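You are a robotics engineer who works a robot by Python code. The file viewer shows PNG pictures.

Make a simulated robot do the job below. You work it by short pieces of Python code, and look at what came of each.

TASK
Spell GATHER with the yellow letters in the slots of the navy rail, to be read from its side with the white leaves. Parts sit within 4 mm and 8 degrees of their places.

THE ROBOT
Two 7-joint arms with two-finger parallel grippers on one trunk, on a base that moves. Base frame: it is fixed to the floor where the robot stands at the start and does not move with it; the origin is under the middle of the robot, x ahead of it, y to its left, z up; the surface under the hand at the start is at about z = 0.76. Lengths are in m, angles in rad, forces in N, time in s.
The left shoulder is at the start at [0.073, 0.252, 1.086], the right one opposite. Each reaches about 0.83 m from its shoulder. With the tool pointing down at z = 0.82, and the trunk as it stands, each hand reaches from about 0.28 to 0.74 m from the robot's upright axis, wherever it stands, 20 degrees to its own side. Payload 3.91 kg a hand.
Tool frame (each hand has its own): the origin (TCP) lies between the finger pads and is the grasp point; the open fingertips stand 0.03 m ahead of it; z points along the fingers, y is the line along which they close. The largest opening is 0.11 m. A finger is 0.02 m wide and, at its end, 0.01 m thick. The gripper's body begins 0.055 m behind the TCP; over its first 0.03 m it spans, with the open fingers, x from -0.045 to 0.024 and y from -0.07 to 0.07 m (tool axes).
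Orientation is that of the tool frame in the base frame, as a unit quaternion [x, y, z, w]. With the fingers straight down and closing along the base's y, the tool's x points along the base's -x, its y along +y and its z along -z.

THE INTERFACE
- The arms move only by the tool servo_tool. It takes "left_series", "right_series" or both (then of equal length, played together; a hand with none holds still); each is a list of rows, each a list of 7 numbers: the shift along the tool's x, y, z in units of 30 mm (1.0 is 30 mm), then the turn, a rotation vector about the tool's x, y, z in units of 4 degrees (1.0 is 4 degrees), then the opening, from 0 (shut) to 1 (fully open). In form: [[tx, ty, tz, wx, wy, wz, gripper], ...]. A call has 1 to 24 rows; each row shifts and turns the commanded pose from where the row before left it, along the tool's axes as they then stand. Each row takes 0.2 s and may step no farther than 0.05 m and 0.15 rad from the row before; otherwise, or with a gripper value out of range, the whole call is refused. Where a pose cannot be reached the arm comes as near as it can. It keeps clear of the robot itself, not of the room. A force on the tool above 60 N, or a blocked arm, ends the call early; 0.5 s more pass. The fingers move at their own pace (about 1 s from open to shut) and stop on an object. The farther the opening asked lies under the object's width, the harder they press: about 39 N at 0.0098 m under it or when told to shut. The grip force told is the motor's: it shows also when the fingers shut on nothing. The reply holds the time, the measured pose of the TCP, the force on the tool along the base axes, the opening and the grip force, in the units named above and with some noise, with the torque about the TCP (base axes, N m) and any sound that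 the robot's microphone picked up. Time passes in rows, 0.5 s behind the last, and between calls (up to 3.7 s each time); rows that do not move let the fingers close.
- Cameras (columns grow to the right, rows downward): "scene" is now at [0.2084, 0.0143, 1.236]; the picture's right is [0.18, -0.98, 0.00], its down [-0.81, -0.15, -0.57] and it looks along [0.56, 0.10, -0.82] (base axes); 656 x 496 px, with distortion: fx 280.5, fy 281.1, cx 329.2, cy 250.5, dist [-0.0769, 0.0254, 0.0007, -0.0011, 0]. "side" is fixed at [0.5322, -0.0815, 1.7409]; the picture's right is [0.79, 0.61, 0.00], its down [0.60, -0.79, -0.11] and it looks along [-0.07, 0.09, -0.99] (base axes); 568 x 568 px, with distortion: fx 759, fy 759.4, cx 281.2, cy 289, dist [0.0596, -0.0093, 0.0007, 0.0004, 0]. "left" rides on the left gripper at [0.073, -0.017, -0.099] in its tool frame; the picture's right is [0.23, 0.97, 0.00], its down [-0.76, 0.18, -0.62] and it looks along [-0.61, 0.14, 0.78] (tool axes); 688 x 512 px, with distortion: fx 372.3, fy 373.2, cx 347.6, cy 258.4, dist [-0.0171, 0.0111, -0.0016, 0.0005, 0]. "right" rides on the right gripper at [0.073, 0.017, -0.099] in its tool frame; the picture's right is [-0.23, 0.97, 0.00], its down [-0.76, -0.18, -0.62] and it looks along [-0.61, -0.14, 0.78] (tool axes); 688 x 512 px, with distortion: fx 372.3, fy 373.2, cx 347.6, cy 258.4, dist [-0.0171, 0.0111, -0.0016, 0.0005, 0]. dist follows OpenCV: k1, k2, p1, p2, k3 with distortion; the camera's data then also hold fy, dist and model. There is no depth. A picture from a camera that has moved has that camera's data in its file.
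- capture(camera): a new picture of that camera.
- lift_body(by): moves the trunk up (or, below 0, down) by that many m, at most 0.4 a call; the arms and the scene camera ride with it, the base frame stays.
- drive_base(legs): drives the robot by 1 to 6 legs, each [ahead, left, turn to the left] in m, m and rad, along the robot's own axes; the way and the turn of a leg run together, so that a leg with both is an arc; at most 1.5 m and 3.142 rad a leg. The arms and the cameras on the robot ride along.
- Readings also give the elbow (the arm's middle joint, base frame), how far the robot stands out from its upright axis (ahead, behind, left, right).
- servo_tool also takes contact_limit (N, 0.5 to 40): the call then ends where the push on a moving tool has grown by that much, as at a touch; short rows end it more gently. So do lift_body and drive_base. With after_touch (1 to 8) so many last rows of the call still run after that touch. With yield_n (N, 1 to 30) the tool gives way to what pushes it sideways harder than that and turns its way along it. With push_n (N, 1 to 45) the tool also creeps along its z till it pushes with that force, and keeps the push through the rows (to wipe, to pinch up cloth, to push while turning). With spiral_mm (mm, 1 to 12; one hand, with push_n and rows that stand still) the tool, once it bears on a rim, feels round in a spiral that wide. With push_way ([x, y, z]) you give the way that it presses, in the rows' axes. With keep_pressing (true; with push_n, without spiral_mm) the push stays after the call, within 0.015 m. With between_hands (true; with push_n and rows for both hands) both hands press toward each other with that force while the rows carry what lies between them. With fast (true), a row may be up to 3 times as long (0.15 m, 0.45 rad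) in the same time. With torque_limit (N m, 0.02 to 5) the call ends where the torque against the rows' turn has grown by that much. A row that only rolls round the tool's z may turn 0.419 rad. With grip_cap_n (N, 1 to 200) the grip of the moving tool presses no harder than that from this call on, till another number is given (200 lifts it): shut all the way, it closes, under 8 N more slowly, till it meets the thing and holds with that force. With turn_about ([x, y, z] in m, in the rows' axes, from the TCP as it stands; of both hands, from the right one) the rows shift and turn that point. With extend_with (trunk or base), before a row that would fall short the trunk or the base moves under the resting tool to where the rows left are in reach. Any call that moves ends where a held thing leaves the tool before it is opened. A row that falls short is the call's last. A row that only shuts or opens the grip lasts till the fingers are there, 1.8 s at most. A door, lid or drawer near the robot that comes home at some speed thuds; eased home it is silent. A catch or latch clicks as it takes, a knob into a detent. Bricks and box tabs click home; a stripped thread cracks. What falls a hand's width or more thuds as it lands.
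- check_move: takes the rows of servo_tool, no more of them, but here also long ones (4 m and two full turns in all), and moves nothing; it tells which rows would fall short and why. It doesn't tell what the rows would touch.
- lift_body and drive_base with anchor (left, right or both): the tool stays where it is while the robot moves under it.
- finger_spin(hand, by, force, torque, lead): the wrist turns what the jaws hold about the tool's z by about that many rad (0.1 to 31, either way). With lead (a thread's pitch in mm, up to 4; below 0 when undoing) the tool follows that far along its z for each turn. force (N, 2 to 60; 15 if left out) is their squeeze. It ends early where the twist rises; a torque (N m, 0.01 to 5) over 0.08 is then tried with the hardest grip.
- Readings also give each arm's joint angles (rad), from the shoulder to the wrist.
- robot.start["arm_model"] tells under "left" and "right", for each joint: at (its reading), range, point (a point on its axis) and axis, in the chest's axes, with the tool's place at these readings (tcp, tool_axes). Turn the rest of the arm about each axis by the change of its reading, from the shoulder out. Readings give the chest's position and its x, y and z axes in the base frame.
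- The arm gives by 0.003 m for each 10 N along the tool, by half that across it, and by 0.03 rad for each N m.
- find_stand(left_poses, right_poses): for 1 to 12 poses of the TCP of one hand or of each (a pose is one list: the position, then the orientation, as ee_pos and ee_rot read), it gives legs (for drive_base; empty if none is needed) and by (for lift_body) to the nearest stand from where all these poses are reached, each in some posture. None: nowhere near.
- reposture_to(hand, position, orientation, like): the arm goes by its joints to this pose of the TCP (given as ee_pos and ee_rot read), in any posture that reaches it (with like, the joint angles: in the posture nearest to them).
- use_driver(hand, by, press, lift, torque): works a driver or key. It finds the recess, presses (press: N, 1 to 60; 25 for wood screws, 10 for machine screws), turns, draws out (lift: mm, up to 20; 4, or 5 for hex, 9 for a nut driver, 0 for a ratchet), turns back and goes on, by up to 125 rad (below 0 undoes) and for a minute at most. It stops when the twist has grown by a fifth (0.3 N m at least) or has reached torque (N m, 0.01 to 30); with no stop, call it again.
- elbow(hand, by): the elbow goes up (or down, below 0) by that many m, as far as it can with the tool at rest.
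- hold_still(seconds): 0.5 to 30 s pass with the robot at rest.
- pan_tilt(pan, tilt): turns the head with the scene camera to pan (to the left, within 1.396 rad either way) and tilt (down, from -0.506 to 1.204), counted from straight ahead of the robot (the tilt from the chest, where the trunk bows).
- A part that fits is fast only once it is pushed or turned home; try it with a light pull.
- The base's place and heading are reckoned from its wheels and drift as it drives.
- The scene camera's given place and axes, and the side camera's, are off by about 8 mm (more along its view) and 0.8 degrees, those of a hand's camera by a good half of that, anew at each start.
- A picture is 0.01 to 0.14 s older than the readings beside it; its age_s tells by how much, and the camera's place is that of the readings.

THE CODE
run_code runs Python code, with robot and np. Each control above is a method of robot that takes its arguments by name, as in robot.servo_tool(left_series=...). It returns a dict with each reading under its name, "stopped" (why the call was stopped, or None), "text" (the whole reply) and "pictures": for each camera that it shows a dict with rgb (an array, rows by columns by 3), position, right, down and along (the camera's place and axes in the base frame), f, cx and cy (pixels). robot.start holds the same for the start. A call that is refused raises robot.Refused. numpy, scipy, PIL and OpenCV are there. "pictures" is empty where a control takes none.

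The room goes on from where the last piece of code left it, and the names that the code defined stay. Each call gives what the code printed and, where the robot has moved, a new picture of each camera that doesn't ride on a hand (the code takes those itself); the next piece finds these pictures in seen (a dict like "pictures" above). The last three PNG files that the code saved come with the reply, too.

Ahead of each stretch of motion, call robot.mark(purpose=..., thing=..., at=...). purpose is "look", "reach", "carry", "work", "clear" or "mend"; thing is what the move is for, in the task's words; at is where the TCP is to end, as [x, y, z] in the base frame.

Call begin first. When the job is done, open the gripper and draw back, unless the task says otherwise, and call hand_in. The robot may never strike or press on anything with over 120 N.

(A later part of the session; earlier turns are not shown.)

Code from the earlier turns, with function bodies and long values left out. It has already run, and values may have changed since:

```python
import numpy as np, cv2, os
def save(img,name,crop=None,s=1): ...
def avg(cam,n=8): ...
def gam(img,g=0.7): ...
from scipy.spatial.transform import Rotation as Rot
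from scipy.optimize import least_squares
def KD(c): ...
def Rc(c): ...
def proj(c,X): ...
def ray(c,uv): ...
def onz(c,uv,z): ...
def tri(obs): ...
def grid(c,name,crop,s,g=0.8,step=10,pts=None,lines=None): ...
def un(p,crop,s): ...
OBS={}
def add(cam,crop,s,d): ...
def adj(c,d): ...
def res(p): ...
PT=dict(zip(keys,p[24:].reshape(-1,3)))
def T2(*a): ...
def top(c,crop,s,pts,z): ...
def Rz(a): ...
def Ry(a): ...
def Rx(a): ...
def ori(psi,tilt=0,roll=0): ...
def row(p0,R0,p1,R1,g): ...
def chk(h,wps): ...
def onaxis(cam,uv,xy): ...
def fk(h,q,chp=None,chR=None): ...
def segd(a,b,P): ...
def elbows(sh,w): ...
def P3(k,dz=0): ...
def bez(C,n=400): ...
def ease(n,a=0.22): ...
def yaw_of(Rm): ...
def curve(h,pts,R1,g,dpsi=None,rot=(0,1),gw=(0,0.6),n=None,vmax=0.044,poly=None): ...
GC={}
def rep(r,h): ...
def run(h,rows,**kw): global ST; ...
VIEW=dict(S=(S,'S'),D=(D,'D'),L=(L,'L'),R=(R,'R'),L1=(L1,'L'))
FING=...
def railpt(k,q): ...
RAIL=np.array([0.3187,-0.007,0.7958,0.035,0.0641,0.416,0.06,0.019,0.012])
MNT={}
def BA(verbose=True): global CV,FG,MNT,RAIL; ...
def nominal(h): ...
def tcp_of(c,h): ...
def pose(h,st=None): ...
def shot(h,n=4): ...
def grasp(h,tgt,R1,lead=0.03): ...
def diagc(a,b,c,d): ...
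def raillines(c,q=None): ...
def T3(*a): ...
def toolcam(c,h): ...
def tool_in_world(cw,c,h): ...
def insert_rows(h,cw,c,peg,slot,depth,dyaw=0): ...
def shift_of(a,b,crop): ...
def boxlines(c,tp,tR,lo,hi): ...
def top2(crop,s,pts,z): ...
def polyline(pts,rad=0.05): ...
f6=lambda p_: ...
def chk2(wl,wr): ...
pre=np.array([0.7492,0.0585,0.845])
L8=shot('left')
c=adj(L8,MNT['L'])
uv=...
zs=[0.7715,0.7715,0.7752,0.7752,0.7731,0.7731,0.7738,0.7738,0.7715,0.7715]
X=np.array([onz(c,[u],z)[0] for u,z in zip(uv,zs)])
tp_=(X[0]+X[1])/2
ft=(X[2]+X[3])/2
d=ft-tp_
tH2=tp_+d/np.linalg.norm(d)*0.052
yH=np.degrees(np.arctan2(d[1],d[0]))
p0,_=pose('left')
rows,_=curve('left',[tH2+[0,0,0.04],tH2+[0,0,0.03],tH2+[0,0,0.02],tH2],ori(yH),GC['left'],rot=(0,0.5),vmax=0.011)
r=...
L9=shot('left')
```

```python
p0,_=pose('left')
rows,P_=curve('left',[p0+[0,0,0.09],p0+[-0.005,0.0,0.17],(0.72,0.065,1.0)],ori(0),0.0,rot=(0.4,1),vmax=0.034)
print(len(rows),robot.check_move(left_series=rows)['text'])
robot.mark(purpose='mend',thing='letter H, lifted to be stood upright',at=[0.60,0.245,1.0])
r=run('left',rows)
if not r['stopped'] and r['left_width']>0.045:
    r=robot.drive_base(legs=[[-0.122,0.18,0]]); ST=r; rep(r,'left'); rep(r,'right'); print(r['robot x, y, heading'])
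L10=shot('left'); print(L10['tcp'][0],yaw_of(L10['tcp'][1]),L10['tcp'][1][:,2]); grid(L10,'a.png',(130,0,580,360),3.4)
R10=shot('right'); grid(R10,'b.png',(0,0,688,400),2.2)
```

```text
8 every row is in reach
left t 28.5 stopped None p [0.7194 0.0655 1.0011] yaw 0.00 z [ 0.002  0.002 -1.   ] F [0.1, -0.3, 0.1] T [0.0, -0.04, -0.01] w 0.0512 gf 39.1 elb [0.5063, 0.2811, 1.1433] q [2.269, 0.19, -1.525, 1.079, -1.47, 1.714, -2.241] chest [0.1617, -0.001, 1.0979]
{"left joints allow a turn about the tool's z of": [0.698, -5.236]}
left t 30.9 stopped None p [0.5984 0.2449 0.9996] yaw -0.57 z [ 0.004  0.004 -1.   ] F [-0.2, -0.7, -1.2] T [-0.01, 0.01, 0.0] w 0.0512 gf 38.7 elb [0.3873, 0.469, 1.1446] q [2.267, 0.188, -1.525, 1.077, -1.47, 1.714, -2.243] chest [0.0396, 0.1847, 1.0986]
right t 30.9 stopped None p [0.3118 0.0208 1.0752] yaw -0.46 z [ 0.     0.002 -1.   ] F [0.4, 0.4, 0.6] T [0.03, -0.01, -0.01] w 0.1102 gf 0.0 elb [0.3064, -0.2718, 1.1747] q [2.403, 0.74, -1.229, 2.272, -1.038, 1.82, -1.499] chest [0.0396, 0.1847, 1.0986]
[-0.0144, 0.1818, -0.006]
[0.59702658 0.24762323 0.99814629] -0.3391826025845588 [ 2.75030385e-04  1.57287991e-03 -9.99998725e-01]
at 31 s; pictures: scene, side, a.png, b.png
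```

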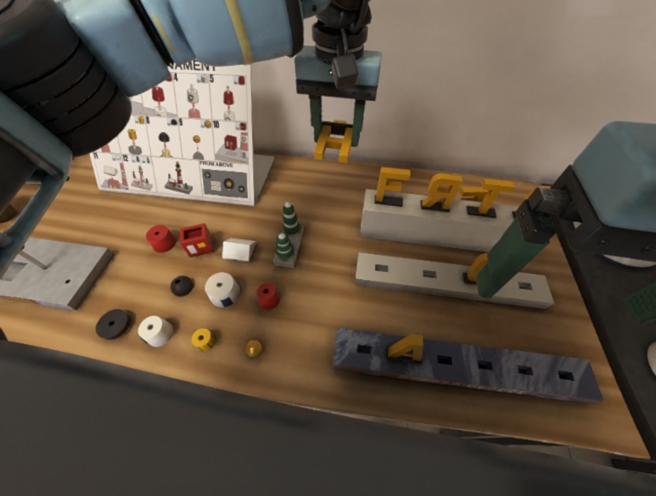

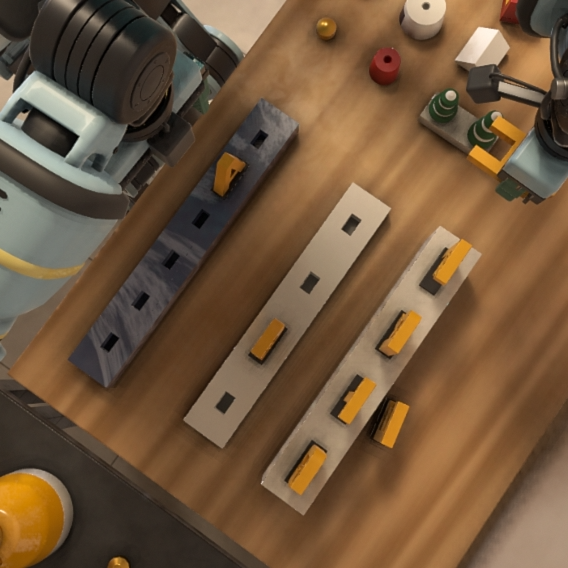

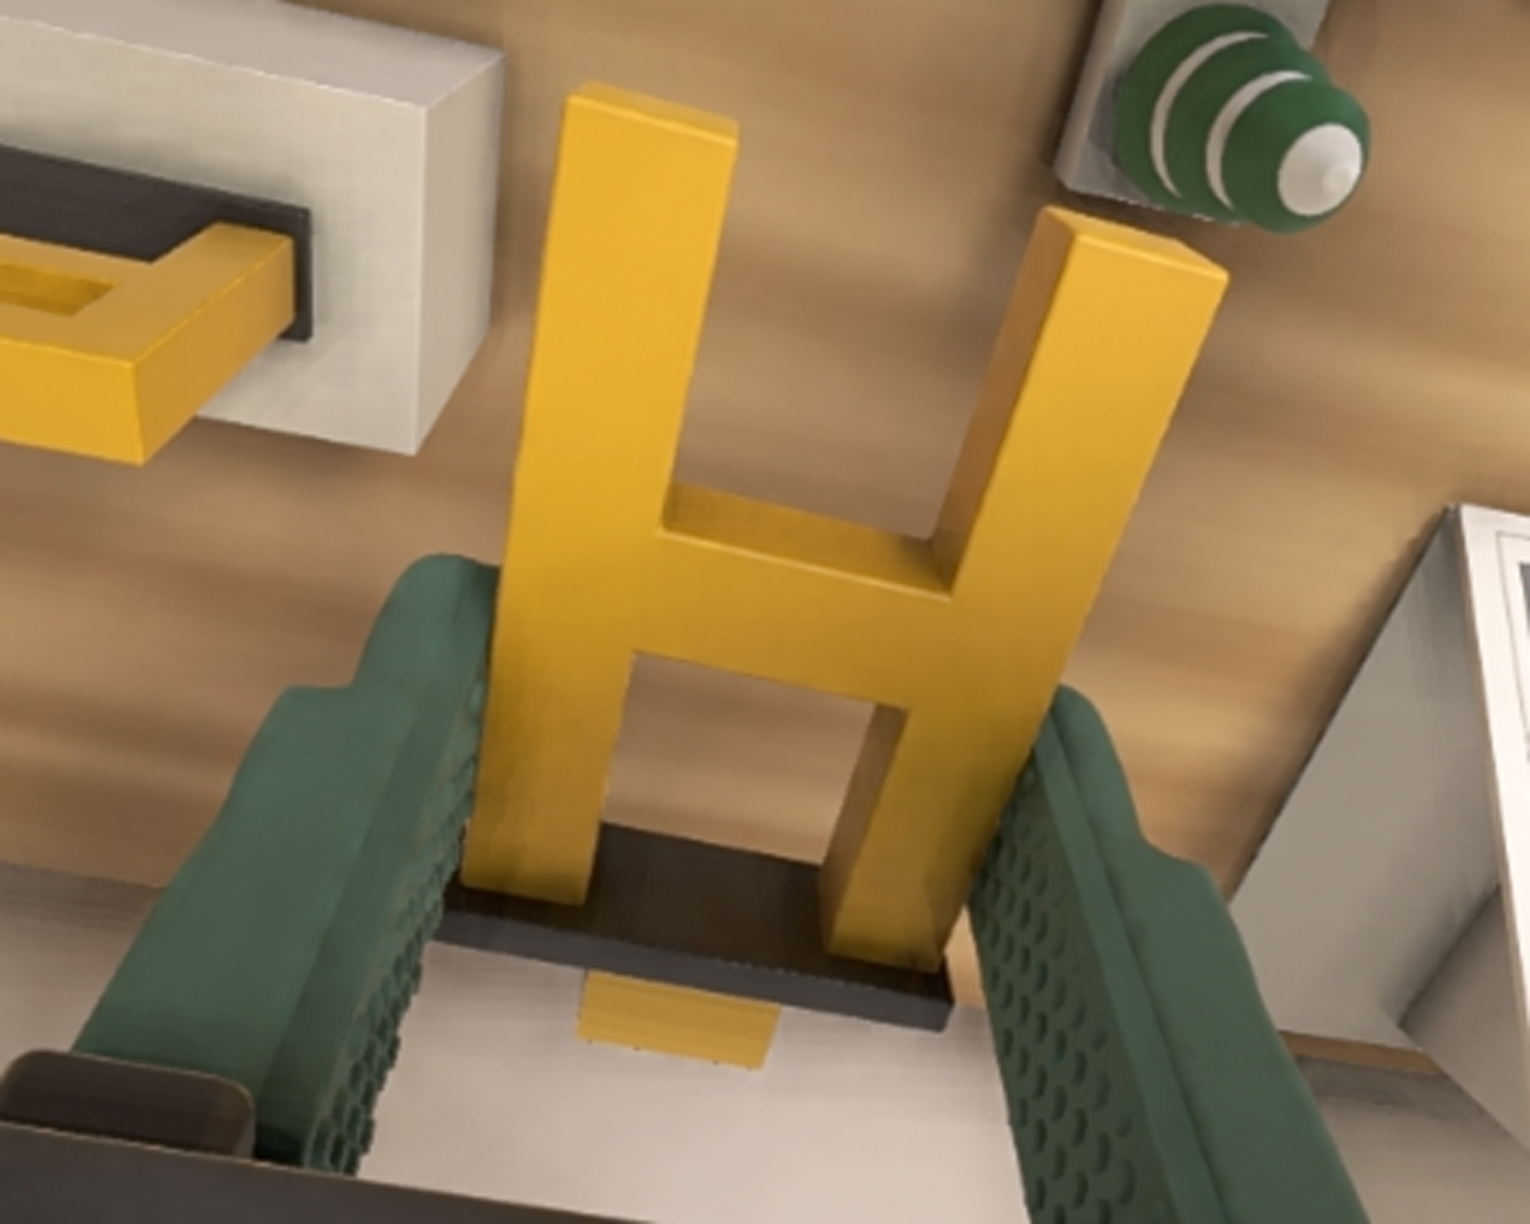

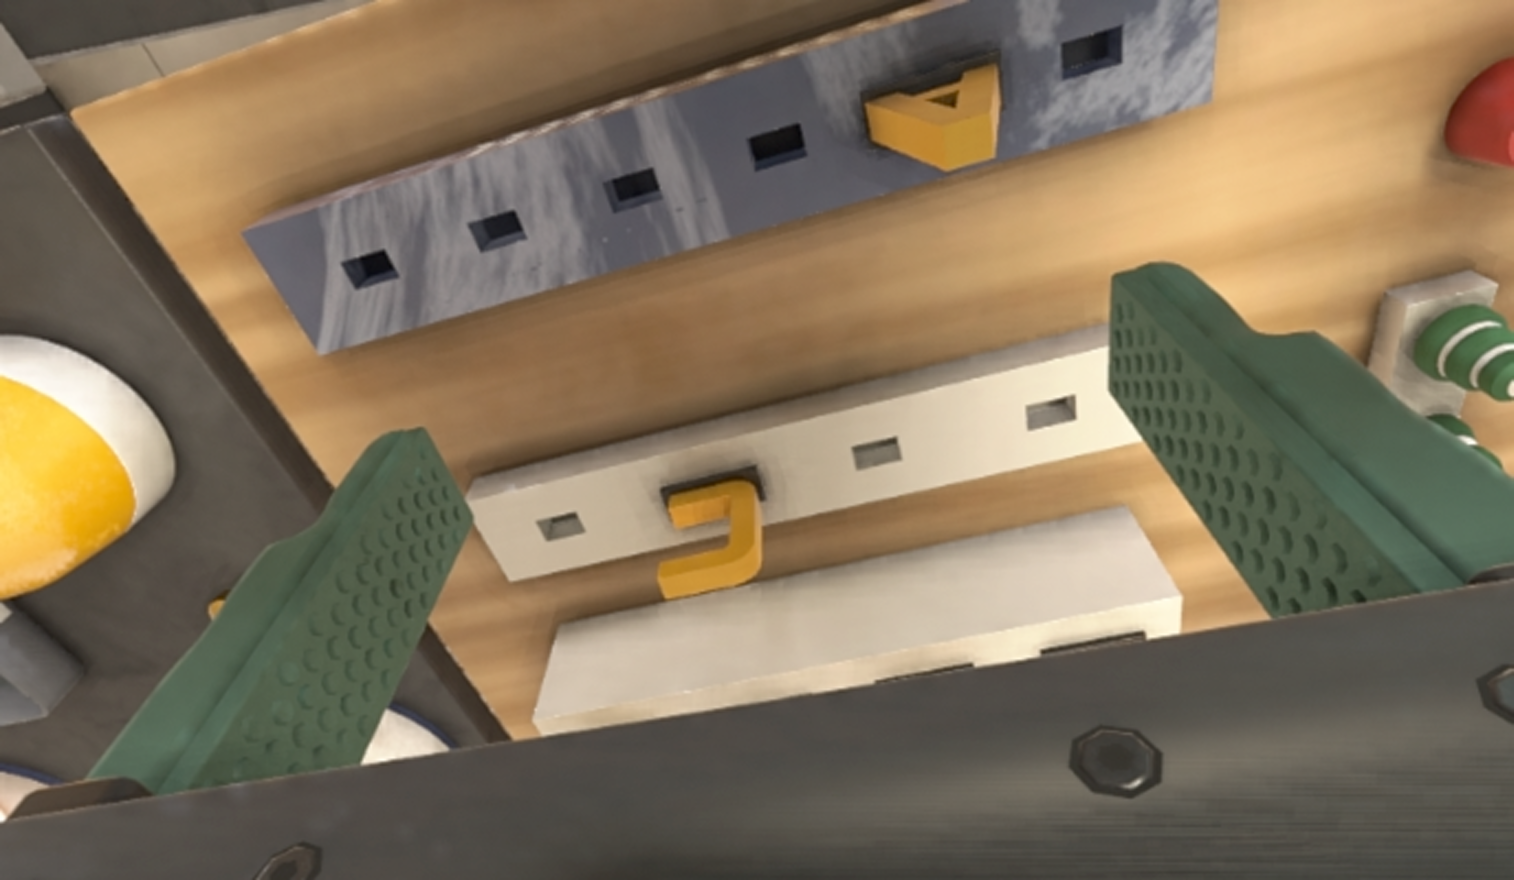

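```python
S10=avg('scene')
VIEW['R10']=(R10,'R');VIEW['L10']=(L10,'L');VIEW['S10']=(S10,'S')
NEW={'R10','L10','S10'}
add('R10',(0,0),2.2,dict(rNR=(244,233),rFR=(321,354),rFL=(1212,101),r6=diagc((341,262),(385,249),(400,276),(356,289)),r5=diagc((467,221),(514,208),(526,238),(480,251)),r4=diagc((603,181),(654,166),(662,198),(612,212)),r3=diagc((747,137),(802,122),(806,155),(751,170)),r1=diagc((1062,42),(1122,25),(1122,62),(1061,80)),lFR=(510,582),ls4=diagc((536,519),(576,511),(586,531),(546,541)),ls2=diagc((851,446),(899,436),(903,460),(855,470)),ls1=diagc((1026,405),(1075,393),(1076,419),(1027,430)),tNL=(1182,597),tNR=(533,721),tbNL=(1127,504),tbNR=(559,623)))
add('L10',(130,0),3.4,dict(tNL=(427,108),tFL=(413,455),tbNL=(505,50)))
grid(S10,'a.png',(320,160,620,410),5,0.75)
tc=toolcam(L10,'left')
uv=np.array([un(p_,(130,0),3.4) for p_ in [(567,99),(737,141),(1076,236),(1229,275),(463,884),(584,905),(827,950),(938,972),(661,530),(951,598),(635,652),(908,710)]])
def hface(hh,ww=0.052,lg=0.013,b0=0.030,b1=0.042): # x up, y across, z into the face; origin top centre of the near face
    return np.array([[0,-ww/2,0],[0,-ww/2+lg,0],[0,ww/2-lg,0],[0,ww/2,0],[-hh,-ww/2,0],[-hh,-ww/2+lg,0],[-hh,ww/2-lg,0],[-hh,ww/2,0],[-b0,-ww/2+lg,0],[-b0,ww/2-lg,0],[-b1,-ww/2+lg,0],[-b1,ww/2-lg,0]])
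s=least_squares(lambda p:(proj(tc,hface(p[6],0.052,p[7],p[8],p[9])@Rot.from_rotvec(p[3:6]).as_matrix().T+p[:3])-uv).ravel(),[0.054,0,0.018,0,0,0,0.072,0.013,0.03,0.042]); print(s.x.round(4),np.degrees(s.x[3:6]).round(2),np.sqrt(np.mean(s.fun**2)))
HR=Rot.from_rotvec(s.x[3:6]).as_matrix(); Ht=s.x[:3]+HR@[0,0,0.007]
```

```text
[ 0.0531  0.0004  0.0179 -0.001  -0.0533  0.0027  0.0718  0.0127  0.0301
  0.0419] [-0.06 -3.05  0.16] 0.30285451793024354
at 31 s; pictures: a.png
```

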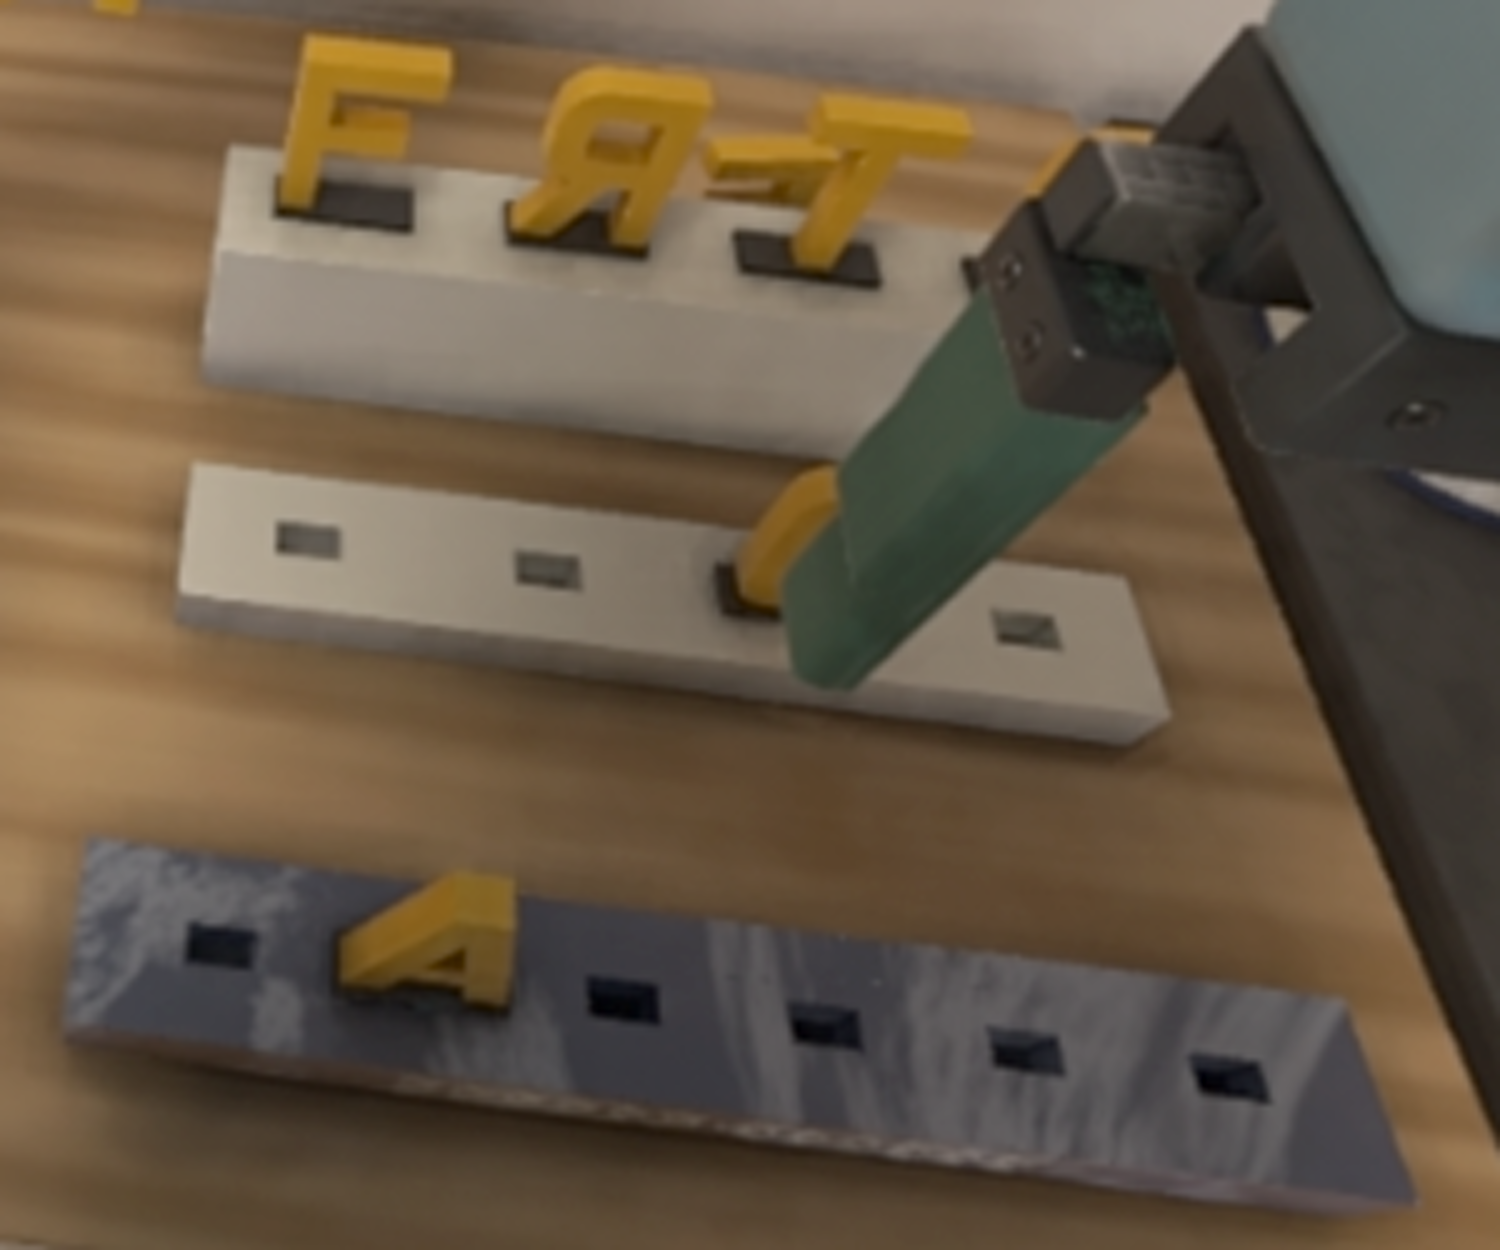

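```python
add('S10',(320,160),5,dict(rFL=(87,836),rNL=(63,1027),rFR=(1342,1000),rNR=(1418,1205),r1=(221,946),r3=(623,1000),r4=(825,1027),r5=(1026,1052),r6=(1229,1077),lFL=(191,463),lNL=(177,592),lFR=(1125,577),lNR=(1170,716),ls1=(309,540),ls2=(548,570),ls4=(1026,629),tNL=(217,249),tFL=(230,146),tbNL=(201,382)))
DRIFT=np.zeros(3)
def drift(c,d):
    M=Rot.from_euler('z',d[2]).as_matrix(); c2=dict(c); c2['position']=M@c['position']+[d[0],d[1],0]
    for k in ['right','down','along']: c2[k]=M@c[k]
    return c2
OLD={'S','D','L','R','L1','L3'}
def BA(verbose=True):
    global RAIL,CV,MNT,FG,DRIFT
    vn=list(VIEW); ms=['S','D','L','R']
    ks=[k for k in OBS if k[0]!='r' and len(OBS[k])>=2]; rk=[k for k in OBS if k[0]=='r']
    for k in ks:
        if k not in PT: PT[k]=tri([(CV.get(c,VIEW[c][0]),uv) for c,uv in OBS[k].items()])[0]
    n0=24+6*len(vn)
    def cams(p):
        C={v:adj(adj(VIEW[v][0],p[24+6*i:30+6*i]),p[6*ms.index(VIEW[v][1]):6*ms.index(VIEW[v][1])+6]) for i,v in enumerate(vn)}
        return {v:(drift(c,p[n0+12:n0+15]) if v in OLD else c) for v,c in C.items()}
    def f(p,show=False):
        C=cams(p); q=p[n0:n0+9]; fg=p[n0+9:n0+12]; X=dict(zip(ks,p[n0+15:].reshape(-1,3))); r=[]
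        for k in rk: X[k]=railpt(k,q)
        for v in vn:
            kk=[k for k in X if v in OBS[k]]
            if not kk: continue
            e=proj(C[v],[X[k] for k in kk])-np.array([OBS[k][v] for k in kk]); r+=list(e.ravel()/(0.3 if VIEW[v][1] in 'SD' else 0.45))
            if show: print(v,'rms %.2f'%np.sqrt((e**2).mean()),{k:x.round(1).tolist() for k,x in zip(kk,e) if np.abs(x).max()>0.9},end='; ')
        for v,uv,sx,sy,w in FING:
            c0=VIEW[v][0]; m=ms.index(VIEW[v][1]); c=adj(c0,p[6*m:6*m+6]); tp,tR=c0['tcp']
            e=proj(c,tp+tR@[sx*fg[0],sy*(w/2+fg[2]),fg[1]])[0]-uv; r+=list(e/1.0)
            if show: print('f',v,e.round(1),end=' ')
        r+=list((fg-[0.009,0.03,0])/[0.002,0.0007,0.001])+list(p[n0+12:n0+15]/0.02)
        for i,n in enumerate(ms):
            s=1 if n in 'SD' else 0.6
            r+=list(p[6*i:6*i+3]/(s*np.array([.005,.005,.012])))+list(p[6*i+3:6*i+6]/(s*0.009))
        for i,v in enumerate(vn): r+=list(p[24+6*i:27+6*i]/0.0006)+list(p[27+6*i:30+6*i]/0.002)
        for grp in (lambda k:k[0]=='l',lambda k:k[0]=='t' and k[1]!='b',lambda k:k[0]=='A'):
            z=np.array([X[k][2] for k in ks if grp(k)]); r+=list((z-z.mean())/0.0002)
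        return np.array(r)
    p0=np.r_[np.concatenate([MNT.get(m,np.zeros(6)) for m in ms]),np.zeros(6*len(vn)),RAIL,FG,DRIFT,np.array([PT[k] for k in ks]).ravel()]
    s=least_squares(f,p0,x_scale=0.001,max_nfev=4); s=least_squares(f,s.x,loss='soft_l1',f_scale=2,x_scale=0.001,max_nfev=4); p=s.x
    if verbose: f(p,True); print()
    MNT={m:p[6*i:6*i+6] for i,m in enumerate(ms)}; RAIL=p[n0:n0+9]; FG=p[n0+9:n0+12]; DRIFT=p[n0+12:n0+15]; CV=cams(p); PT.update(zip(ks,p[n0+15:].reshape(-1,3)))
    for m in ms: print(m,MNT[m].round(4))
    print('rail',RAIL.round(4),'yaw',np.degrees(RAIL[3]),'fing',FG.round(4),'drift',DRIFT.round(4)); print({v:p[24+6*i:30+6*i].round(4).tolist() for i,v in enumerate(vn) if v not in OLD})
import time; t0=time.time(); BA(); print(time.time()-t0)
# hand-over plan
def handover(RLdes,top):  # left pose that puts H's top centre at 'top' with H's axes RLdes
    RL=RLdes@HR.T; return top-RL@Ht,RL
RH=ori(90,65); topH=np.array([0.45,0.105,1.005])
pl,RL=handover(RH,topH); up=RH[:,0]; RR=np.c_[[-1,0,0],np.cross(-up,[-1,0,0]),-up]
pr=topH-up*0.012+np.array([-0.010,0,0]); print(pl,pr,RR.round(2))
def slerp_rows(h,pts,R1,g,n,rot=(0,1),gw=(0,0.6)):
    p0,Ra=pose(h); B=bez([p0]+list(pts)); Ls=np.r_[0,np.cumsum(np.linalg.norm(np.diff(B,axis=0),axis=1))]
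    s=ease(n); P=np.c_[[np.interp(s*Ls[-1],Ls,B[:,j]) for j in range(3)]].T; tt=np.arange(1,n+1)/n
    f=np.interp(np.clip((tt-rot[0])/(rot[1]-rot[0]),0,1),np.linspace(0,1,201),np.r_[0,ease(200,0.15)])
    w=Rot.from_matrix(Ra.T@R1).as_rotvec(); g0=GC.get(h,1.0); rows=[];pp,Rp=p0,Ra
    for a,x,t in zip(P,f,tt):
        b=Ra@Rot.from_rotvec(w*x).as_matrix(); rows.append(row(pp,Rp,a,b,g0+(g-g0)*np.clip((t-gw[0])/(gw[1]-gw[0]),0,1))); pp,Rp=a,b
    A=np.array(rows); print(h,'max step',np.linalg.norm(A[:,:3],axis=1).max()*.03,np.linalg.norm(A[:,3:6],axis=1).max()*np.radians(4)); return rows
rl=slerp_rows('left',[(0.52,0.22,1.0),pl+[0,0.03,0],pl],RL,0.0,17)
prp=pr+up*0.068
rr=slerp_rows('right',[(0.38,0.0,1.085),prp+up*0.03,prp],RR,0.3,17)
print(robot.check_move(left_series=rl+[[0]*7]*2,right_series=rr+[[0,0,0.034/0.03,0,0,0,0.3]]*2)['text'])
```

```text
S rms 0.23 {'tbNR': [-0.9, 0.2]}; D rms 0.21 {}; L rms 0.20 {}; R rms 0.28 {}; L1 rms 0.22 {}; L3 rms 0.23 {}; R10 rms 0.34 {}; L10 rms 0.19 {}; S10 rms 0.25 {}; f L1 [0.4 0.2] f L1 [-0.3  0.4] f L1 [-0.3 -0.9] f L [-0.1  0.9] f L [-0.1 -0.9] f L [ 1.2 -0.8] f L [-0.7  0.1] f R [ 0.3 -0.3] f R [-0.   1.4] f R [ 0.1 -0.4] f R [-0.6 -0.3] 
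S [ 0.0091  0.0022 -0.0084  0.0013  0.0048 -0.0021]
D [ 0.0006 -0.0026  0.0008  0.0071 -0.0001 -0.001 ]
L [ 0.0011 -0.0026  0.0108  0.0034 -0.0106 -0.0063]
R [ 0.0008  0.0043  0.0127 -0.0022 -0.0001 -0.0023]
rail [ 0.3256 -0.0079  0.7899  0.0327  0.0642  0.414   0.0599  0.0229  0.0129] yaw 1.8739396084295132 fing [0.0095 0.0299 0.0008] drift [ 0.0009  0.0029 -0.0046]
{'R10': [0.0001, -0.0004, 0.0005, 0.0, 0.0006, -0.0009], 'L10': [-0.0003, 0.0, 0.0, 0.0001, -0.0006, -0.001], 'S10': [-0.0002, 0.0001, -0.0, -0.0004, 0.0002, 0.0002]}
9.957335233688354
[0.45028341 0.14776149 0.96541117] [0.44       0.11007142 0.99412431] [[-1.    0.    0.  ]
 [ 0.    0.91  0.42]
 [ 0.    0.42 -0.91]]
left max step 0.01315955146923477 0.1234370172482419
right max step 0.011332384371229964 0.028340958397635802
every row is in reach
at 31 s; pictures: scene, side
```

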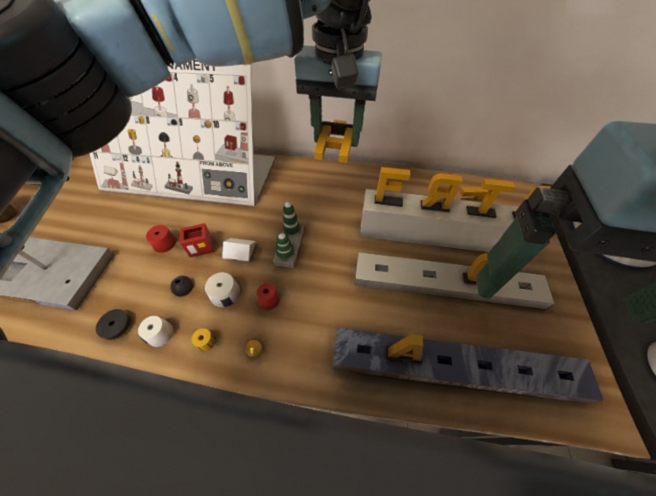

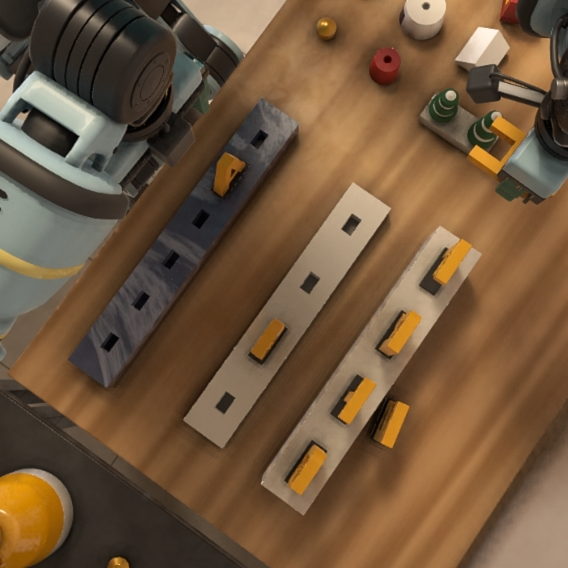

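```python
rl=slerp_rows('left',[(0.52,0.22,1.0),pl+[0,0.03,0],pl],RL,0.0,15)
rr=slerp_rows('right',[(0.38,0.0,1.085),prp+up*0.03,prp],RR,0.3,15)
robot.mark(purpose='mend',thing='letter H, passed upright to the right hand',at=pr.tolist())
r=robot.servo_tool(left_series=[list(map(float,x)) for x in rl],right_series=[list(map(float,x)) for x in rr]); ST=r; GC['right']=0.3; rep(r,'left'); rep(r,'right')
L11=shot('left');R11=shot('right'); print(pl,L11['tcp'][0],prp,R11['tcp'][0])
grid(L11,'a.png',(130,0,580,360),3.4); grid(R11,'b.png',(130,0,580,360),3.4)
```

```text
left max step 0.014913900415068978 0.13989528621467412
right max step 0.012842160144117836 0.032119752850653854
left t 34.3 stopped None p [0.4516 0.1471 0.9653] yaw 90.20 z [ 0.0016 -0.927  -0.3752] F [0.3, 0.4, -1.0] T [0.03, 0.01, -0.02] w 0.0512 gf 38.5 elb [0.3334, 0.6079, 1.0075] q [1.796, 0.632, -1.347, 1.944, -1.281, 0.583, -0.546] chest [0.04, 0.1851, 1.0976]
{"left joints allow a turn about the tool's z of": [2.443, -5.585], "right joints allow a turn about the tool's z of": [5.236, -1.222]}
right t 34.3 stopped None p [0.4405 0.0826 1.0546] yaw -0.12 z [ 0.0024  0.422  -0.9066] F [0.6, 0.2, -0.2] T [-0.02, -0.02, 0.01] w 0.0325 gf 0.0 elb [0.321, -0.2628, 1.1159] q [2.175, 0.7, -1.218, 1.925, -1.248, 1.504, -1.857] chest [0.04, 0.1851, 1.0976]
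{"left joints allow a turn about the tool's z of": [2.443, -5.585], "right joints allow a turn about the tool's z of": [5.236, -1.222]}
[0.45028341 0.14776149 0.96541117] [0.45070765 0.14683687 0.96667911] [0.44       0.08133338 1.05575324] [0.43981502 0.08183903 1.05637264]
at 34 s; pictures: scene, side, a.png, b.png
```

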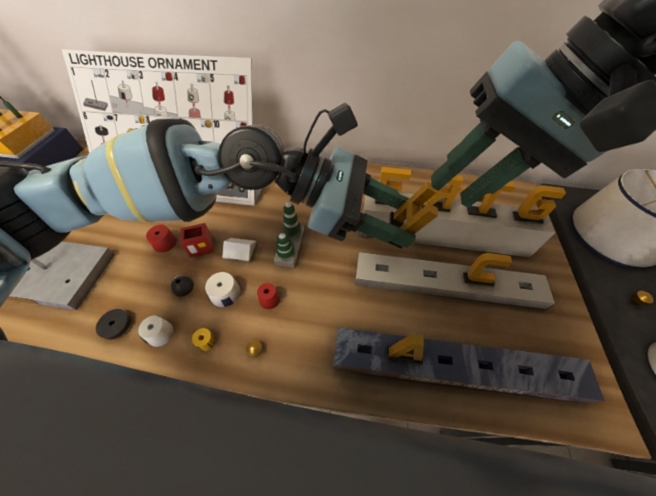

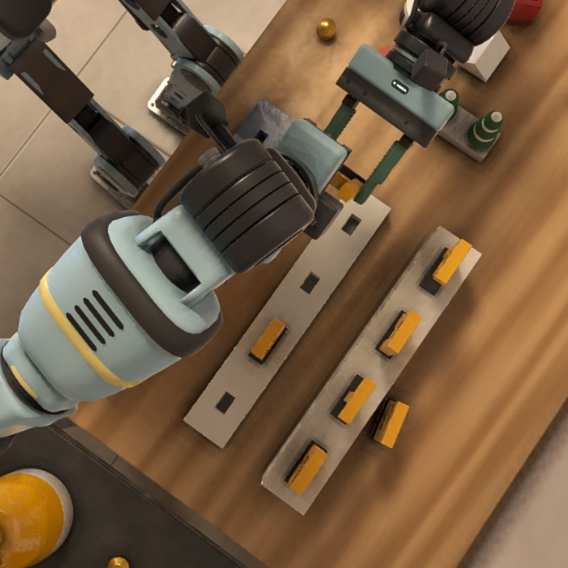

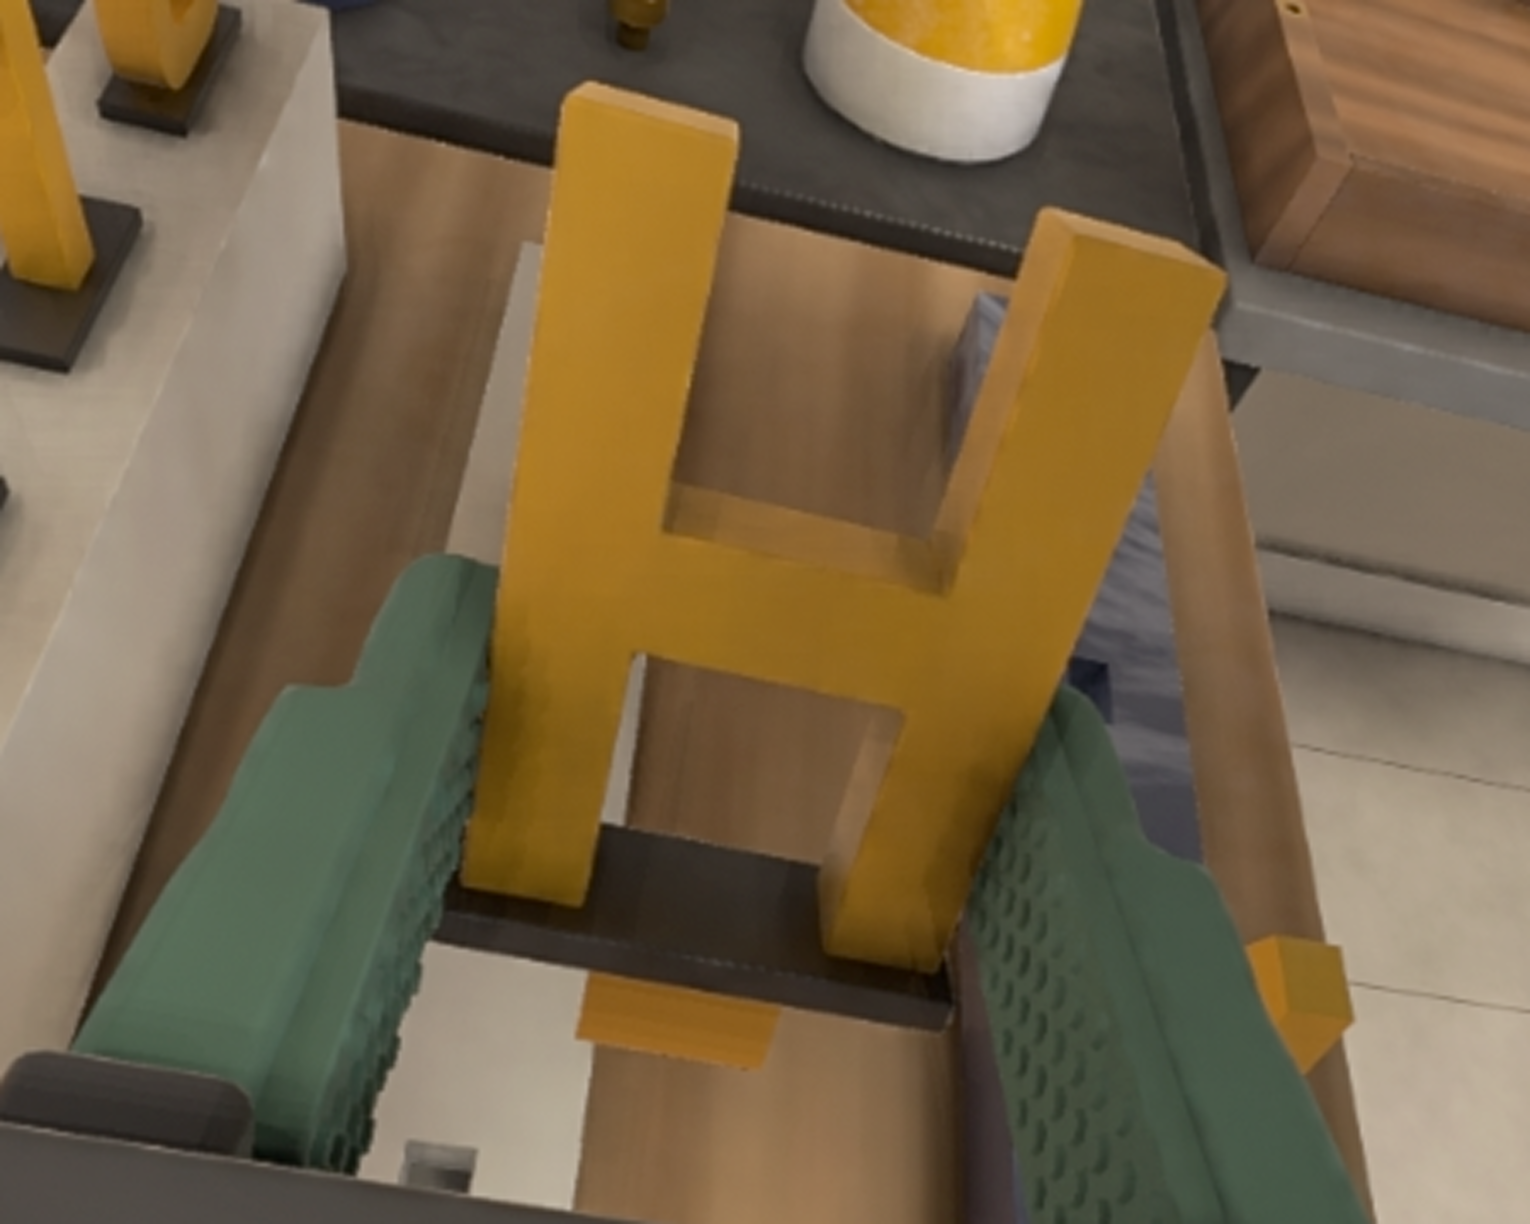

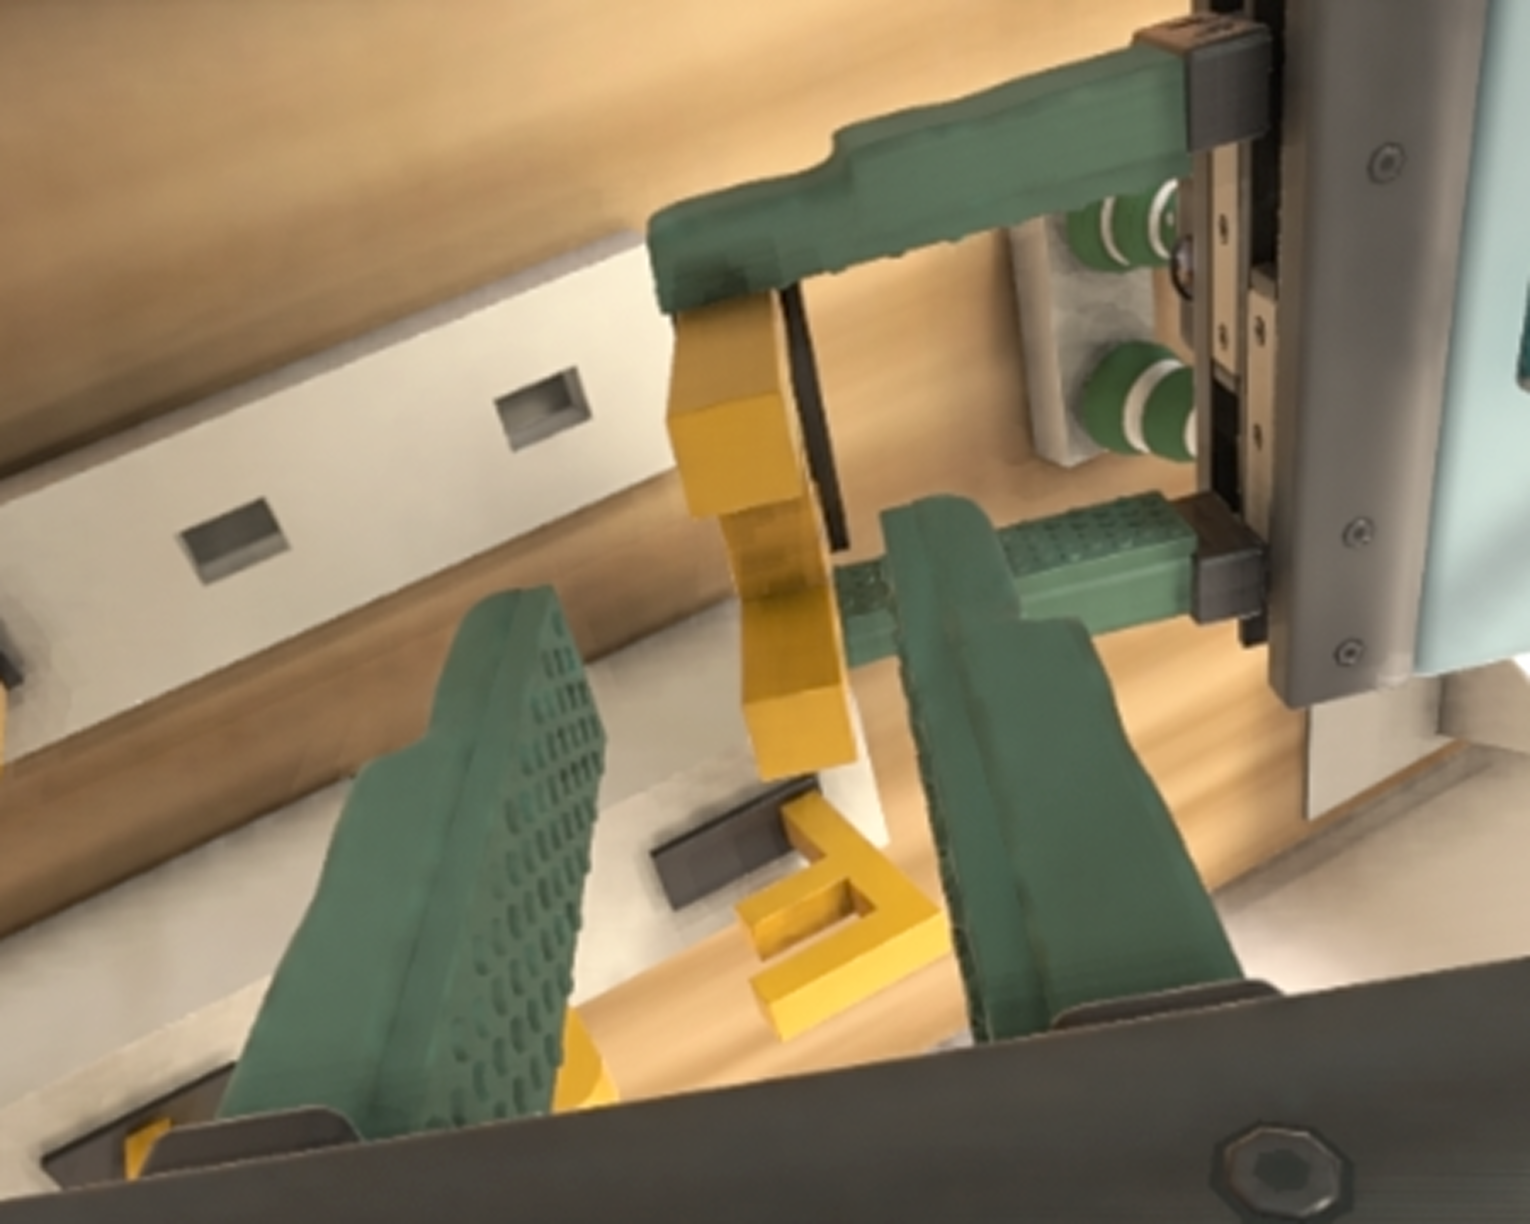

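```python
tc=toolcam(R11,'right'); f11=lambda p_:un(p_,(130,0),3.4)
uv=np.array([f11(p_) for p_ in [(666,416),(779,394),(693,519),(803,496),(742,707),(841,684),(761,780),(858,762)]])
M=np.array([[x,y,0] for x in (0.026,0.0133,-0.0133,-0.026) for y in (-0.007,0.007)])
s=least_squares(lambda p:(proj(tc,M@Rz(np.degrees(p[3])).T+p[:3])-uv).ravel(),[-0.01,0,0.056,0]); print(s.x.round(4),np.degrees(s.x[3]),s.fun.round(1))
# the same from the two arms' poses
tl,Rl=L11['tcp']; tr,Rr=R11['tcp']; print((Rr.T@(tl+Rl@Ht-tr)).round(4),(Rr.T@Rl@HR).round(3))
print('plate corner',onz(tc,[f11((848,547))],s.x[2]+0.072).round(4))
for p_,sx,sy in [((553,586),1,-1),((607,740),-1,-1),((881,511),1,1)]:
    print(onz(tc,[f11(p_)],FG[1]).round(4)); FING.append(('R11',f11(p_),sx,sy,0.0325))
VIEW['R11']=(R11,'R')
add('R11',(130,0),3.4,dict(ls1=diagc((493,399),(577,364),(593,416),(515,452)),ls2=diagc((176,533),(264,495),(292,546),(205,586)),tFL=(889,841)))
HinR=s.x
```

```text
[-0.0114  0.0019  0.0568 -0.0001] -0.0034855905111462917 [-0.4  0.9  0.9 -0.7 -0.4  0.5  0.1 -0.  -0.5 -0.8  0.4 -0.  -0.1  0.1
  0.  -0.1]
[-0.0106 -0.0009  0.0548] [[ 0.002  1.    -0.002]
 [-0.001 -0.002 -1.   ]
 [-1.     0.002  0.001]]
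plate corner [[-0.0385  0.012   0.1288]]
[[ 0.0092 -0.0172  0.0299]]
[[-0.0102 -0.0172  0.0299]]
[[0.0095 0.0173 0.0299]]
at 34 s; pictures: none, as the robot has not moved
```

```python
tr,Rr=R11['tcp']; tg=tr+Rr@[HinR[0]+0.010,HinR[1],HinR[2]+0.012]
rows=grasp('right',tg,Rr)
r=run('right',rows+[[0]*6+[0.3]])
R12=shot('right'); grid(R12,'a.png',(230,0,480,330),4)
tc=toolcam(R12,'right')
def letterlines(tc,c0,yaw=0,hh=0.072):
    Rm=Rz(yaw); return boxlines(tc,np.array(c0),Rm,(-0.026,-0.007,0),(0.026,0.007,hh))+boxlines(tc,np.array(c0),Rm,(-0.0278,-0.0107,hh),(0.0278,0.0107,hh+0.0001))
grid(R12,'a.png',(230,0,480,330),4,lines=letterlines(tc,(-0.010,0,-0.012)))
```

```text
right t 35.7 stopped None p [0.4424 0.1119 0.9927] yaw -0.12 z [ 0.0024  0.4198 -0.9076] F [0.0, -0.9, -0.1] T [0.02, 0.0, 0.01] w 0.0325 gf 0.1 elb [0.3394, -0.2488, 1.0904] q [2.089, 0.649, -1.304, 1.955, -1.375, 1.395, -1.827] chest [0.04, 0.1851, 1.0973]
{"right joints allow a turn about the tool's z of": [5.411, -1.047]}
at 36 s; pictures: scene, side, a.png
```

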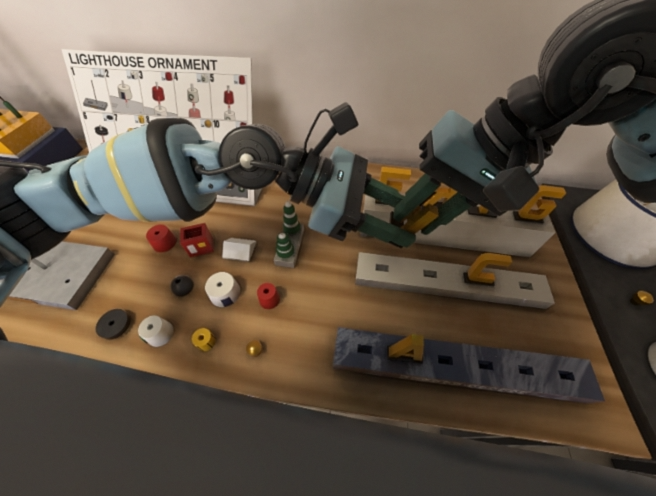

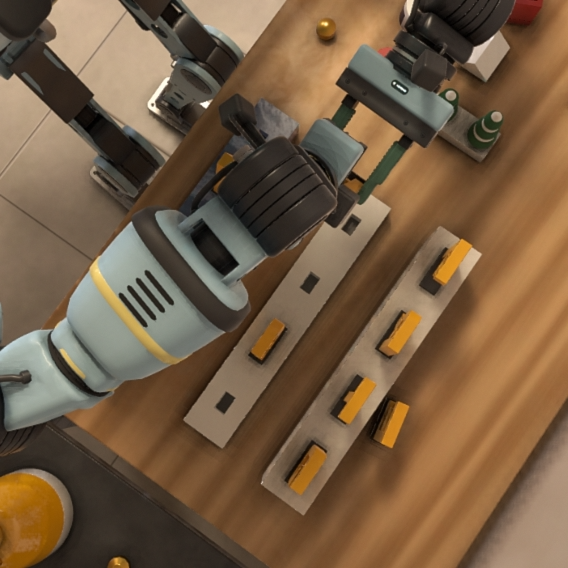

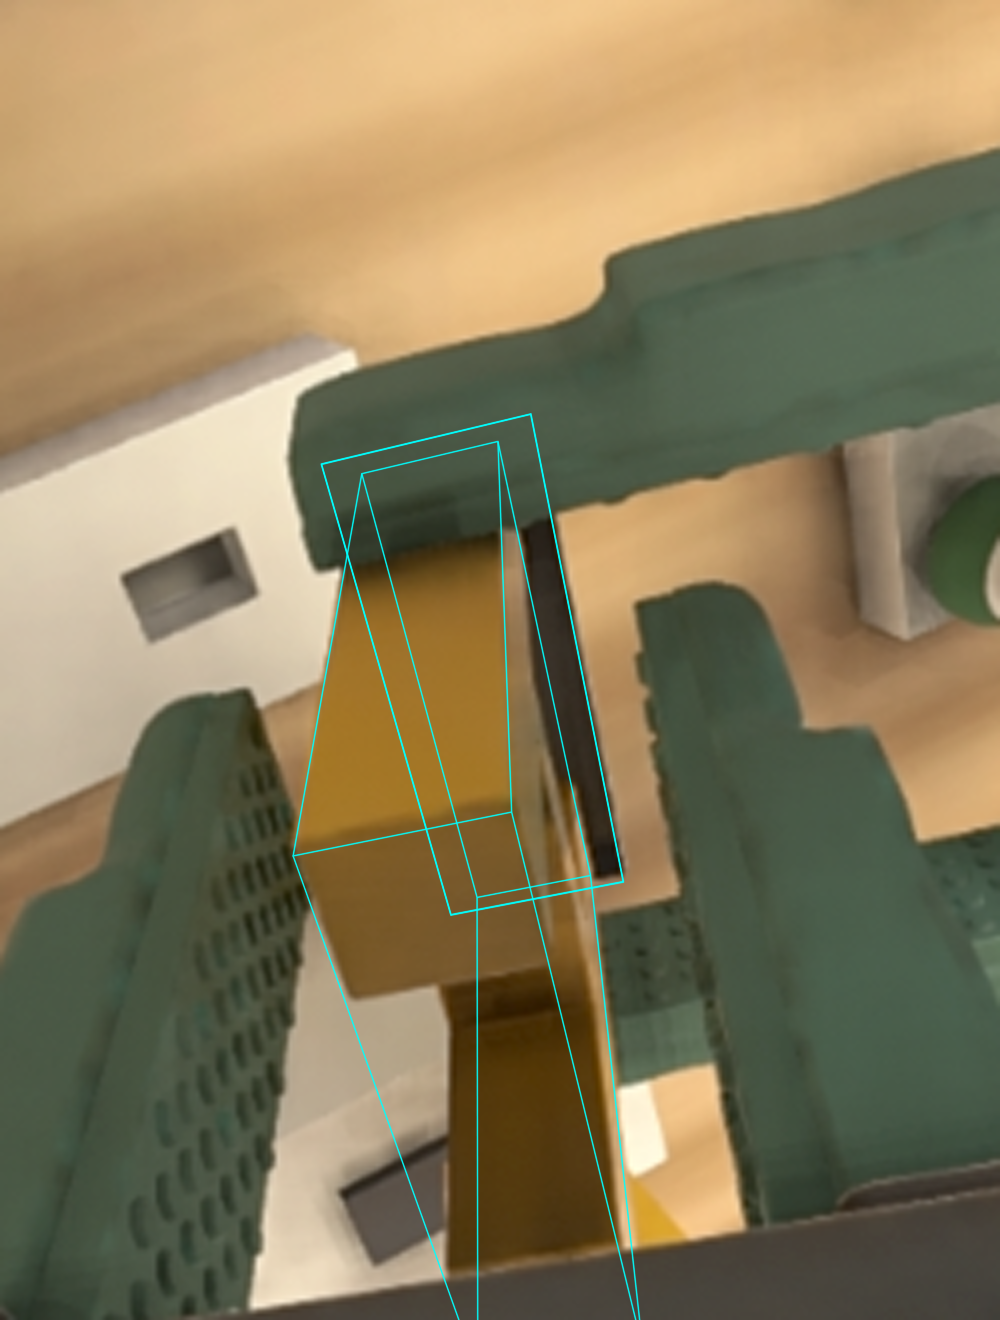

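```python
r=run('right',[[0]*6+[0.16],[0]*6+[0.0]])
print('left F',r['left_ft_force'],r['left_torque'])
assert 0.010<r['right_width']<0.016
robot.mark(purpose='clear',thing='letter H (left hand lets go)',at=[0.42,0.36,1.06])
r=run('left',[[0]*6+[0.68]])
R13=shot('right'); tc=toolcam(R13,'right'); grid(R13,'a.png',(230,0,480,330),4,lines=letterlines(tc,(-0.010,0,-0.012)))
pL,RLc=pose('left'); pR,RRc=pose('right')
s4=railpt('r4',RAIL); ry=np.degrees(RAIL[3]); RP=ori(-90+ry)
HEIGHT=0.0953
pegH=np.array([-0.010,0,-0.012+HEIGHT])
tgt=s4+[0,0,0.010]-RP@pegH
n=19
rl=slerp_rows('left',[pL-RLc[:,2]*0.09,pL-RLc[:,2]*0.16,(0.42,0.36,1.06)],ori(90,45),0.68,n-5,rot=(0.3,1))+[[0]*6+[0.68]]*5
rr=[[0]*6+[0.0]]*3+slerp_rows('right',[(0.40,0.04,0.99),tgt+[0.0,0,0.09],tgt+[0,0,0.04],tgt],RP,0.0,n-3,rot=(0,0.85))
print(tgt,robot.check_move(left_series=rl,right_series=rr)['text'])
print(onz(CV['S10'],[(46,268)],0.78))
```

```text
right t 36.6 stopped None p [0.4425 0.1121 0.9928] yaw 0.00 z [ 0.      0.422  -0.9066] F [0.2, 1.0, 0.0] T [0.0, 0.01, 0.02] w 0.0134 gf 39.0 elb [0.3373, -0.2457, 1.0919] q [2.089, 0.649, -1.304, 1.955, -1.375, 1.393, -1.827] chest [0.04, 0.1852, 1.0973]
{'left_mean force': [0.19, -0.42, -1.02], 'right_mean force': [0.02, 0.14, 0.09], "right joints allow a turn about the tool's z of": [5.411, -1.047]}
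left F [0.6, -1.2, -2.0] [0.04, 0.0, 0.02]
left t 37.5 stopped None p [0.4518 0.1468 0.9655] yaw 90.10 z [-0.0016 -0.9267 -0.3759] F [0.0, -0.8, 0.3] T [-0.01, 0.0, -0.02] w 0.0751 gf 0.1 elb [0.3342, 0.6055, 1.0067] q [1.798, 0.632, -1.346, 1.943, -1.281, 0.585, -0.546] chest [0.04, 0.1852, 1.0973]
{'left_mean force': [0.04, -0.35, -0.65], 'right_mean force': [-0.25, 0.12, 0.04], "left joints allow a turn about the tool's z of": [2.443, -5.585]}
left max step 0.020232239675485243 0.04539385258668073
right max step 0.018136019014355905 0.12865816801045327
[ 0.32627556 -0.02991568  0.88323259] every row is in reach
[[0.36217032 0.79653843 0.78      ]]
at 38 s; pictures: scene, side, a.png
```

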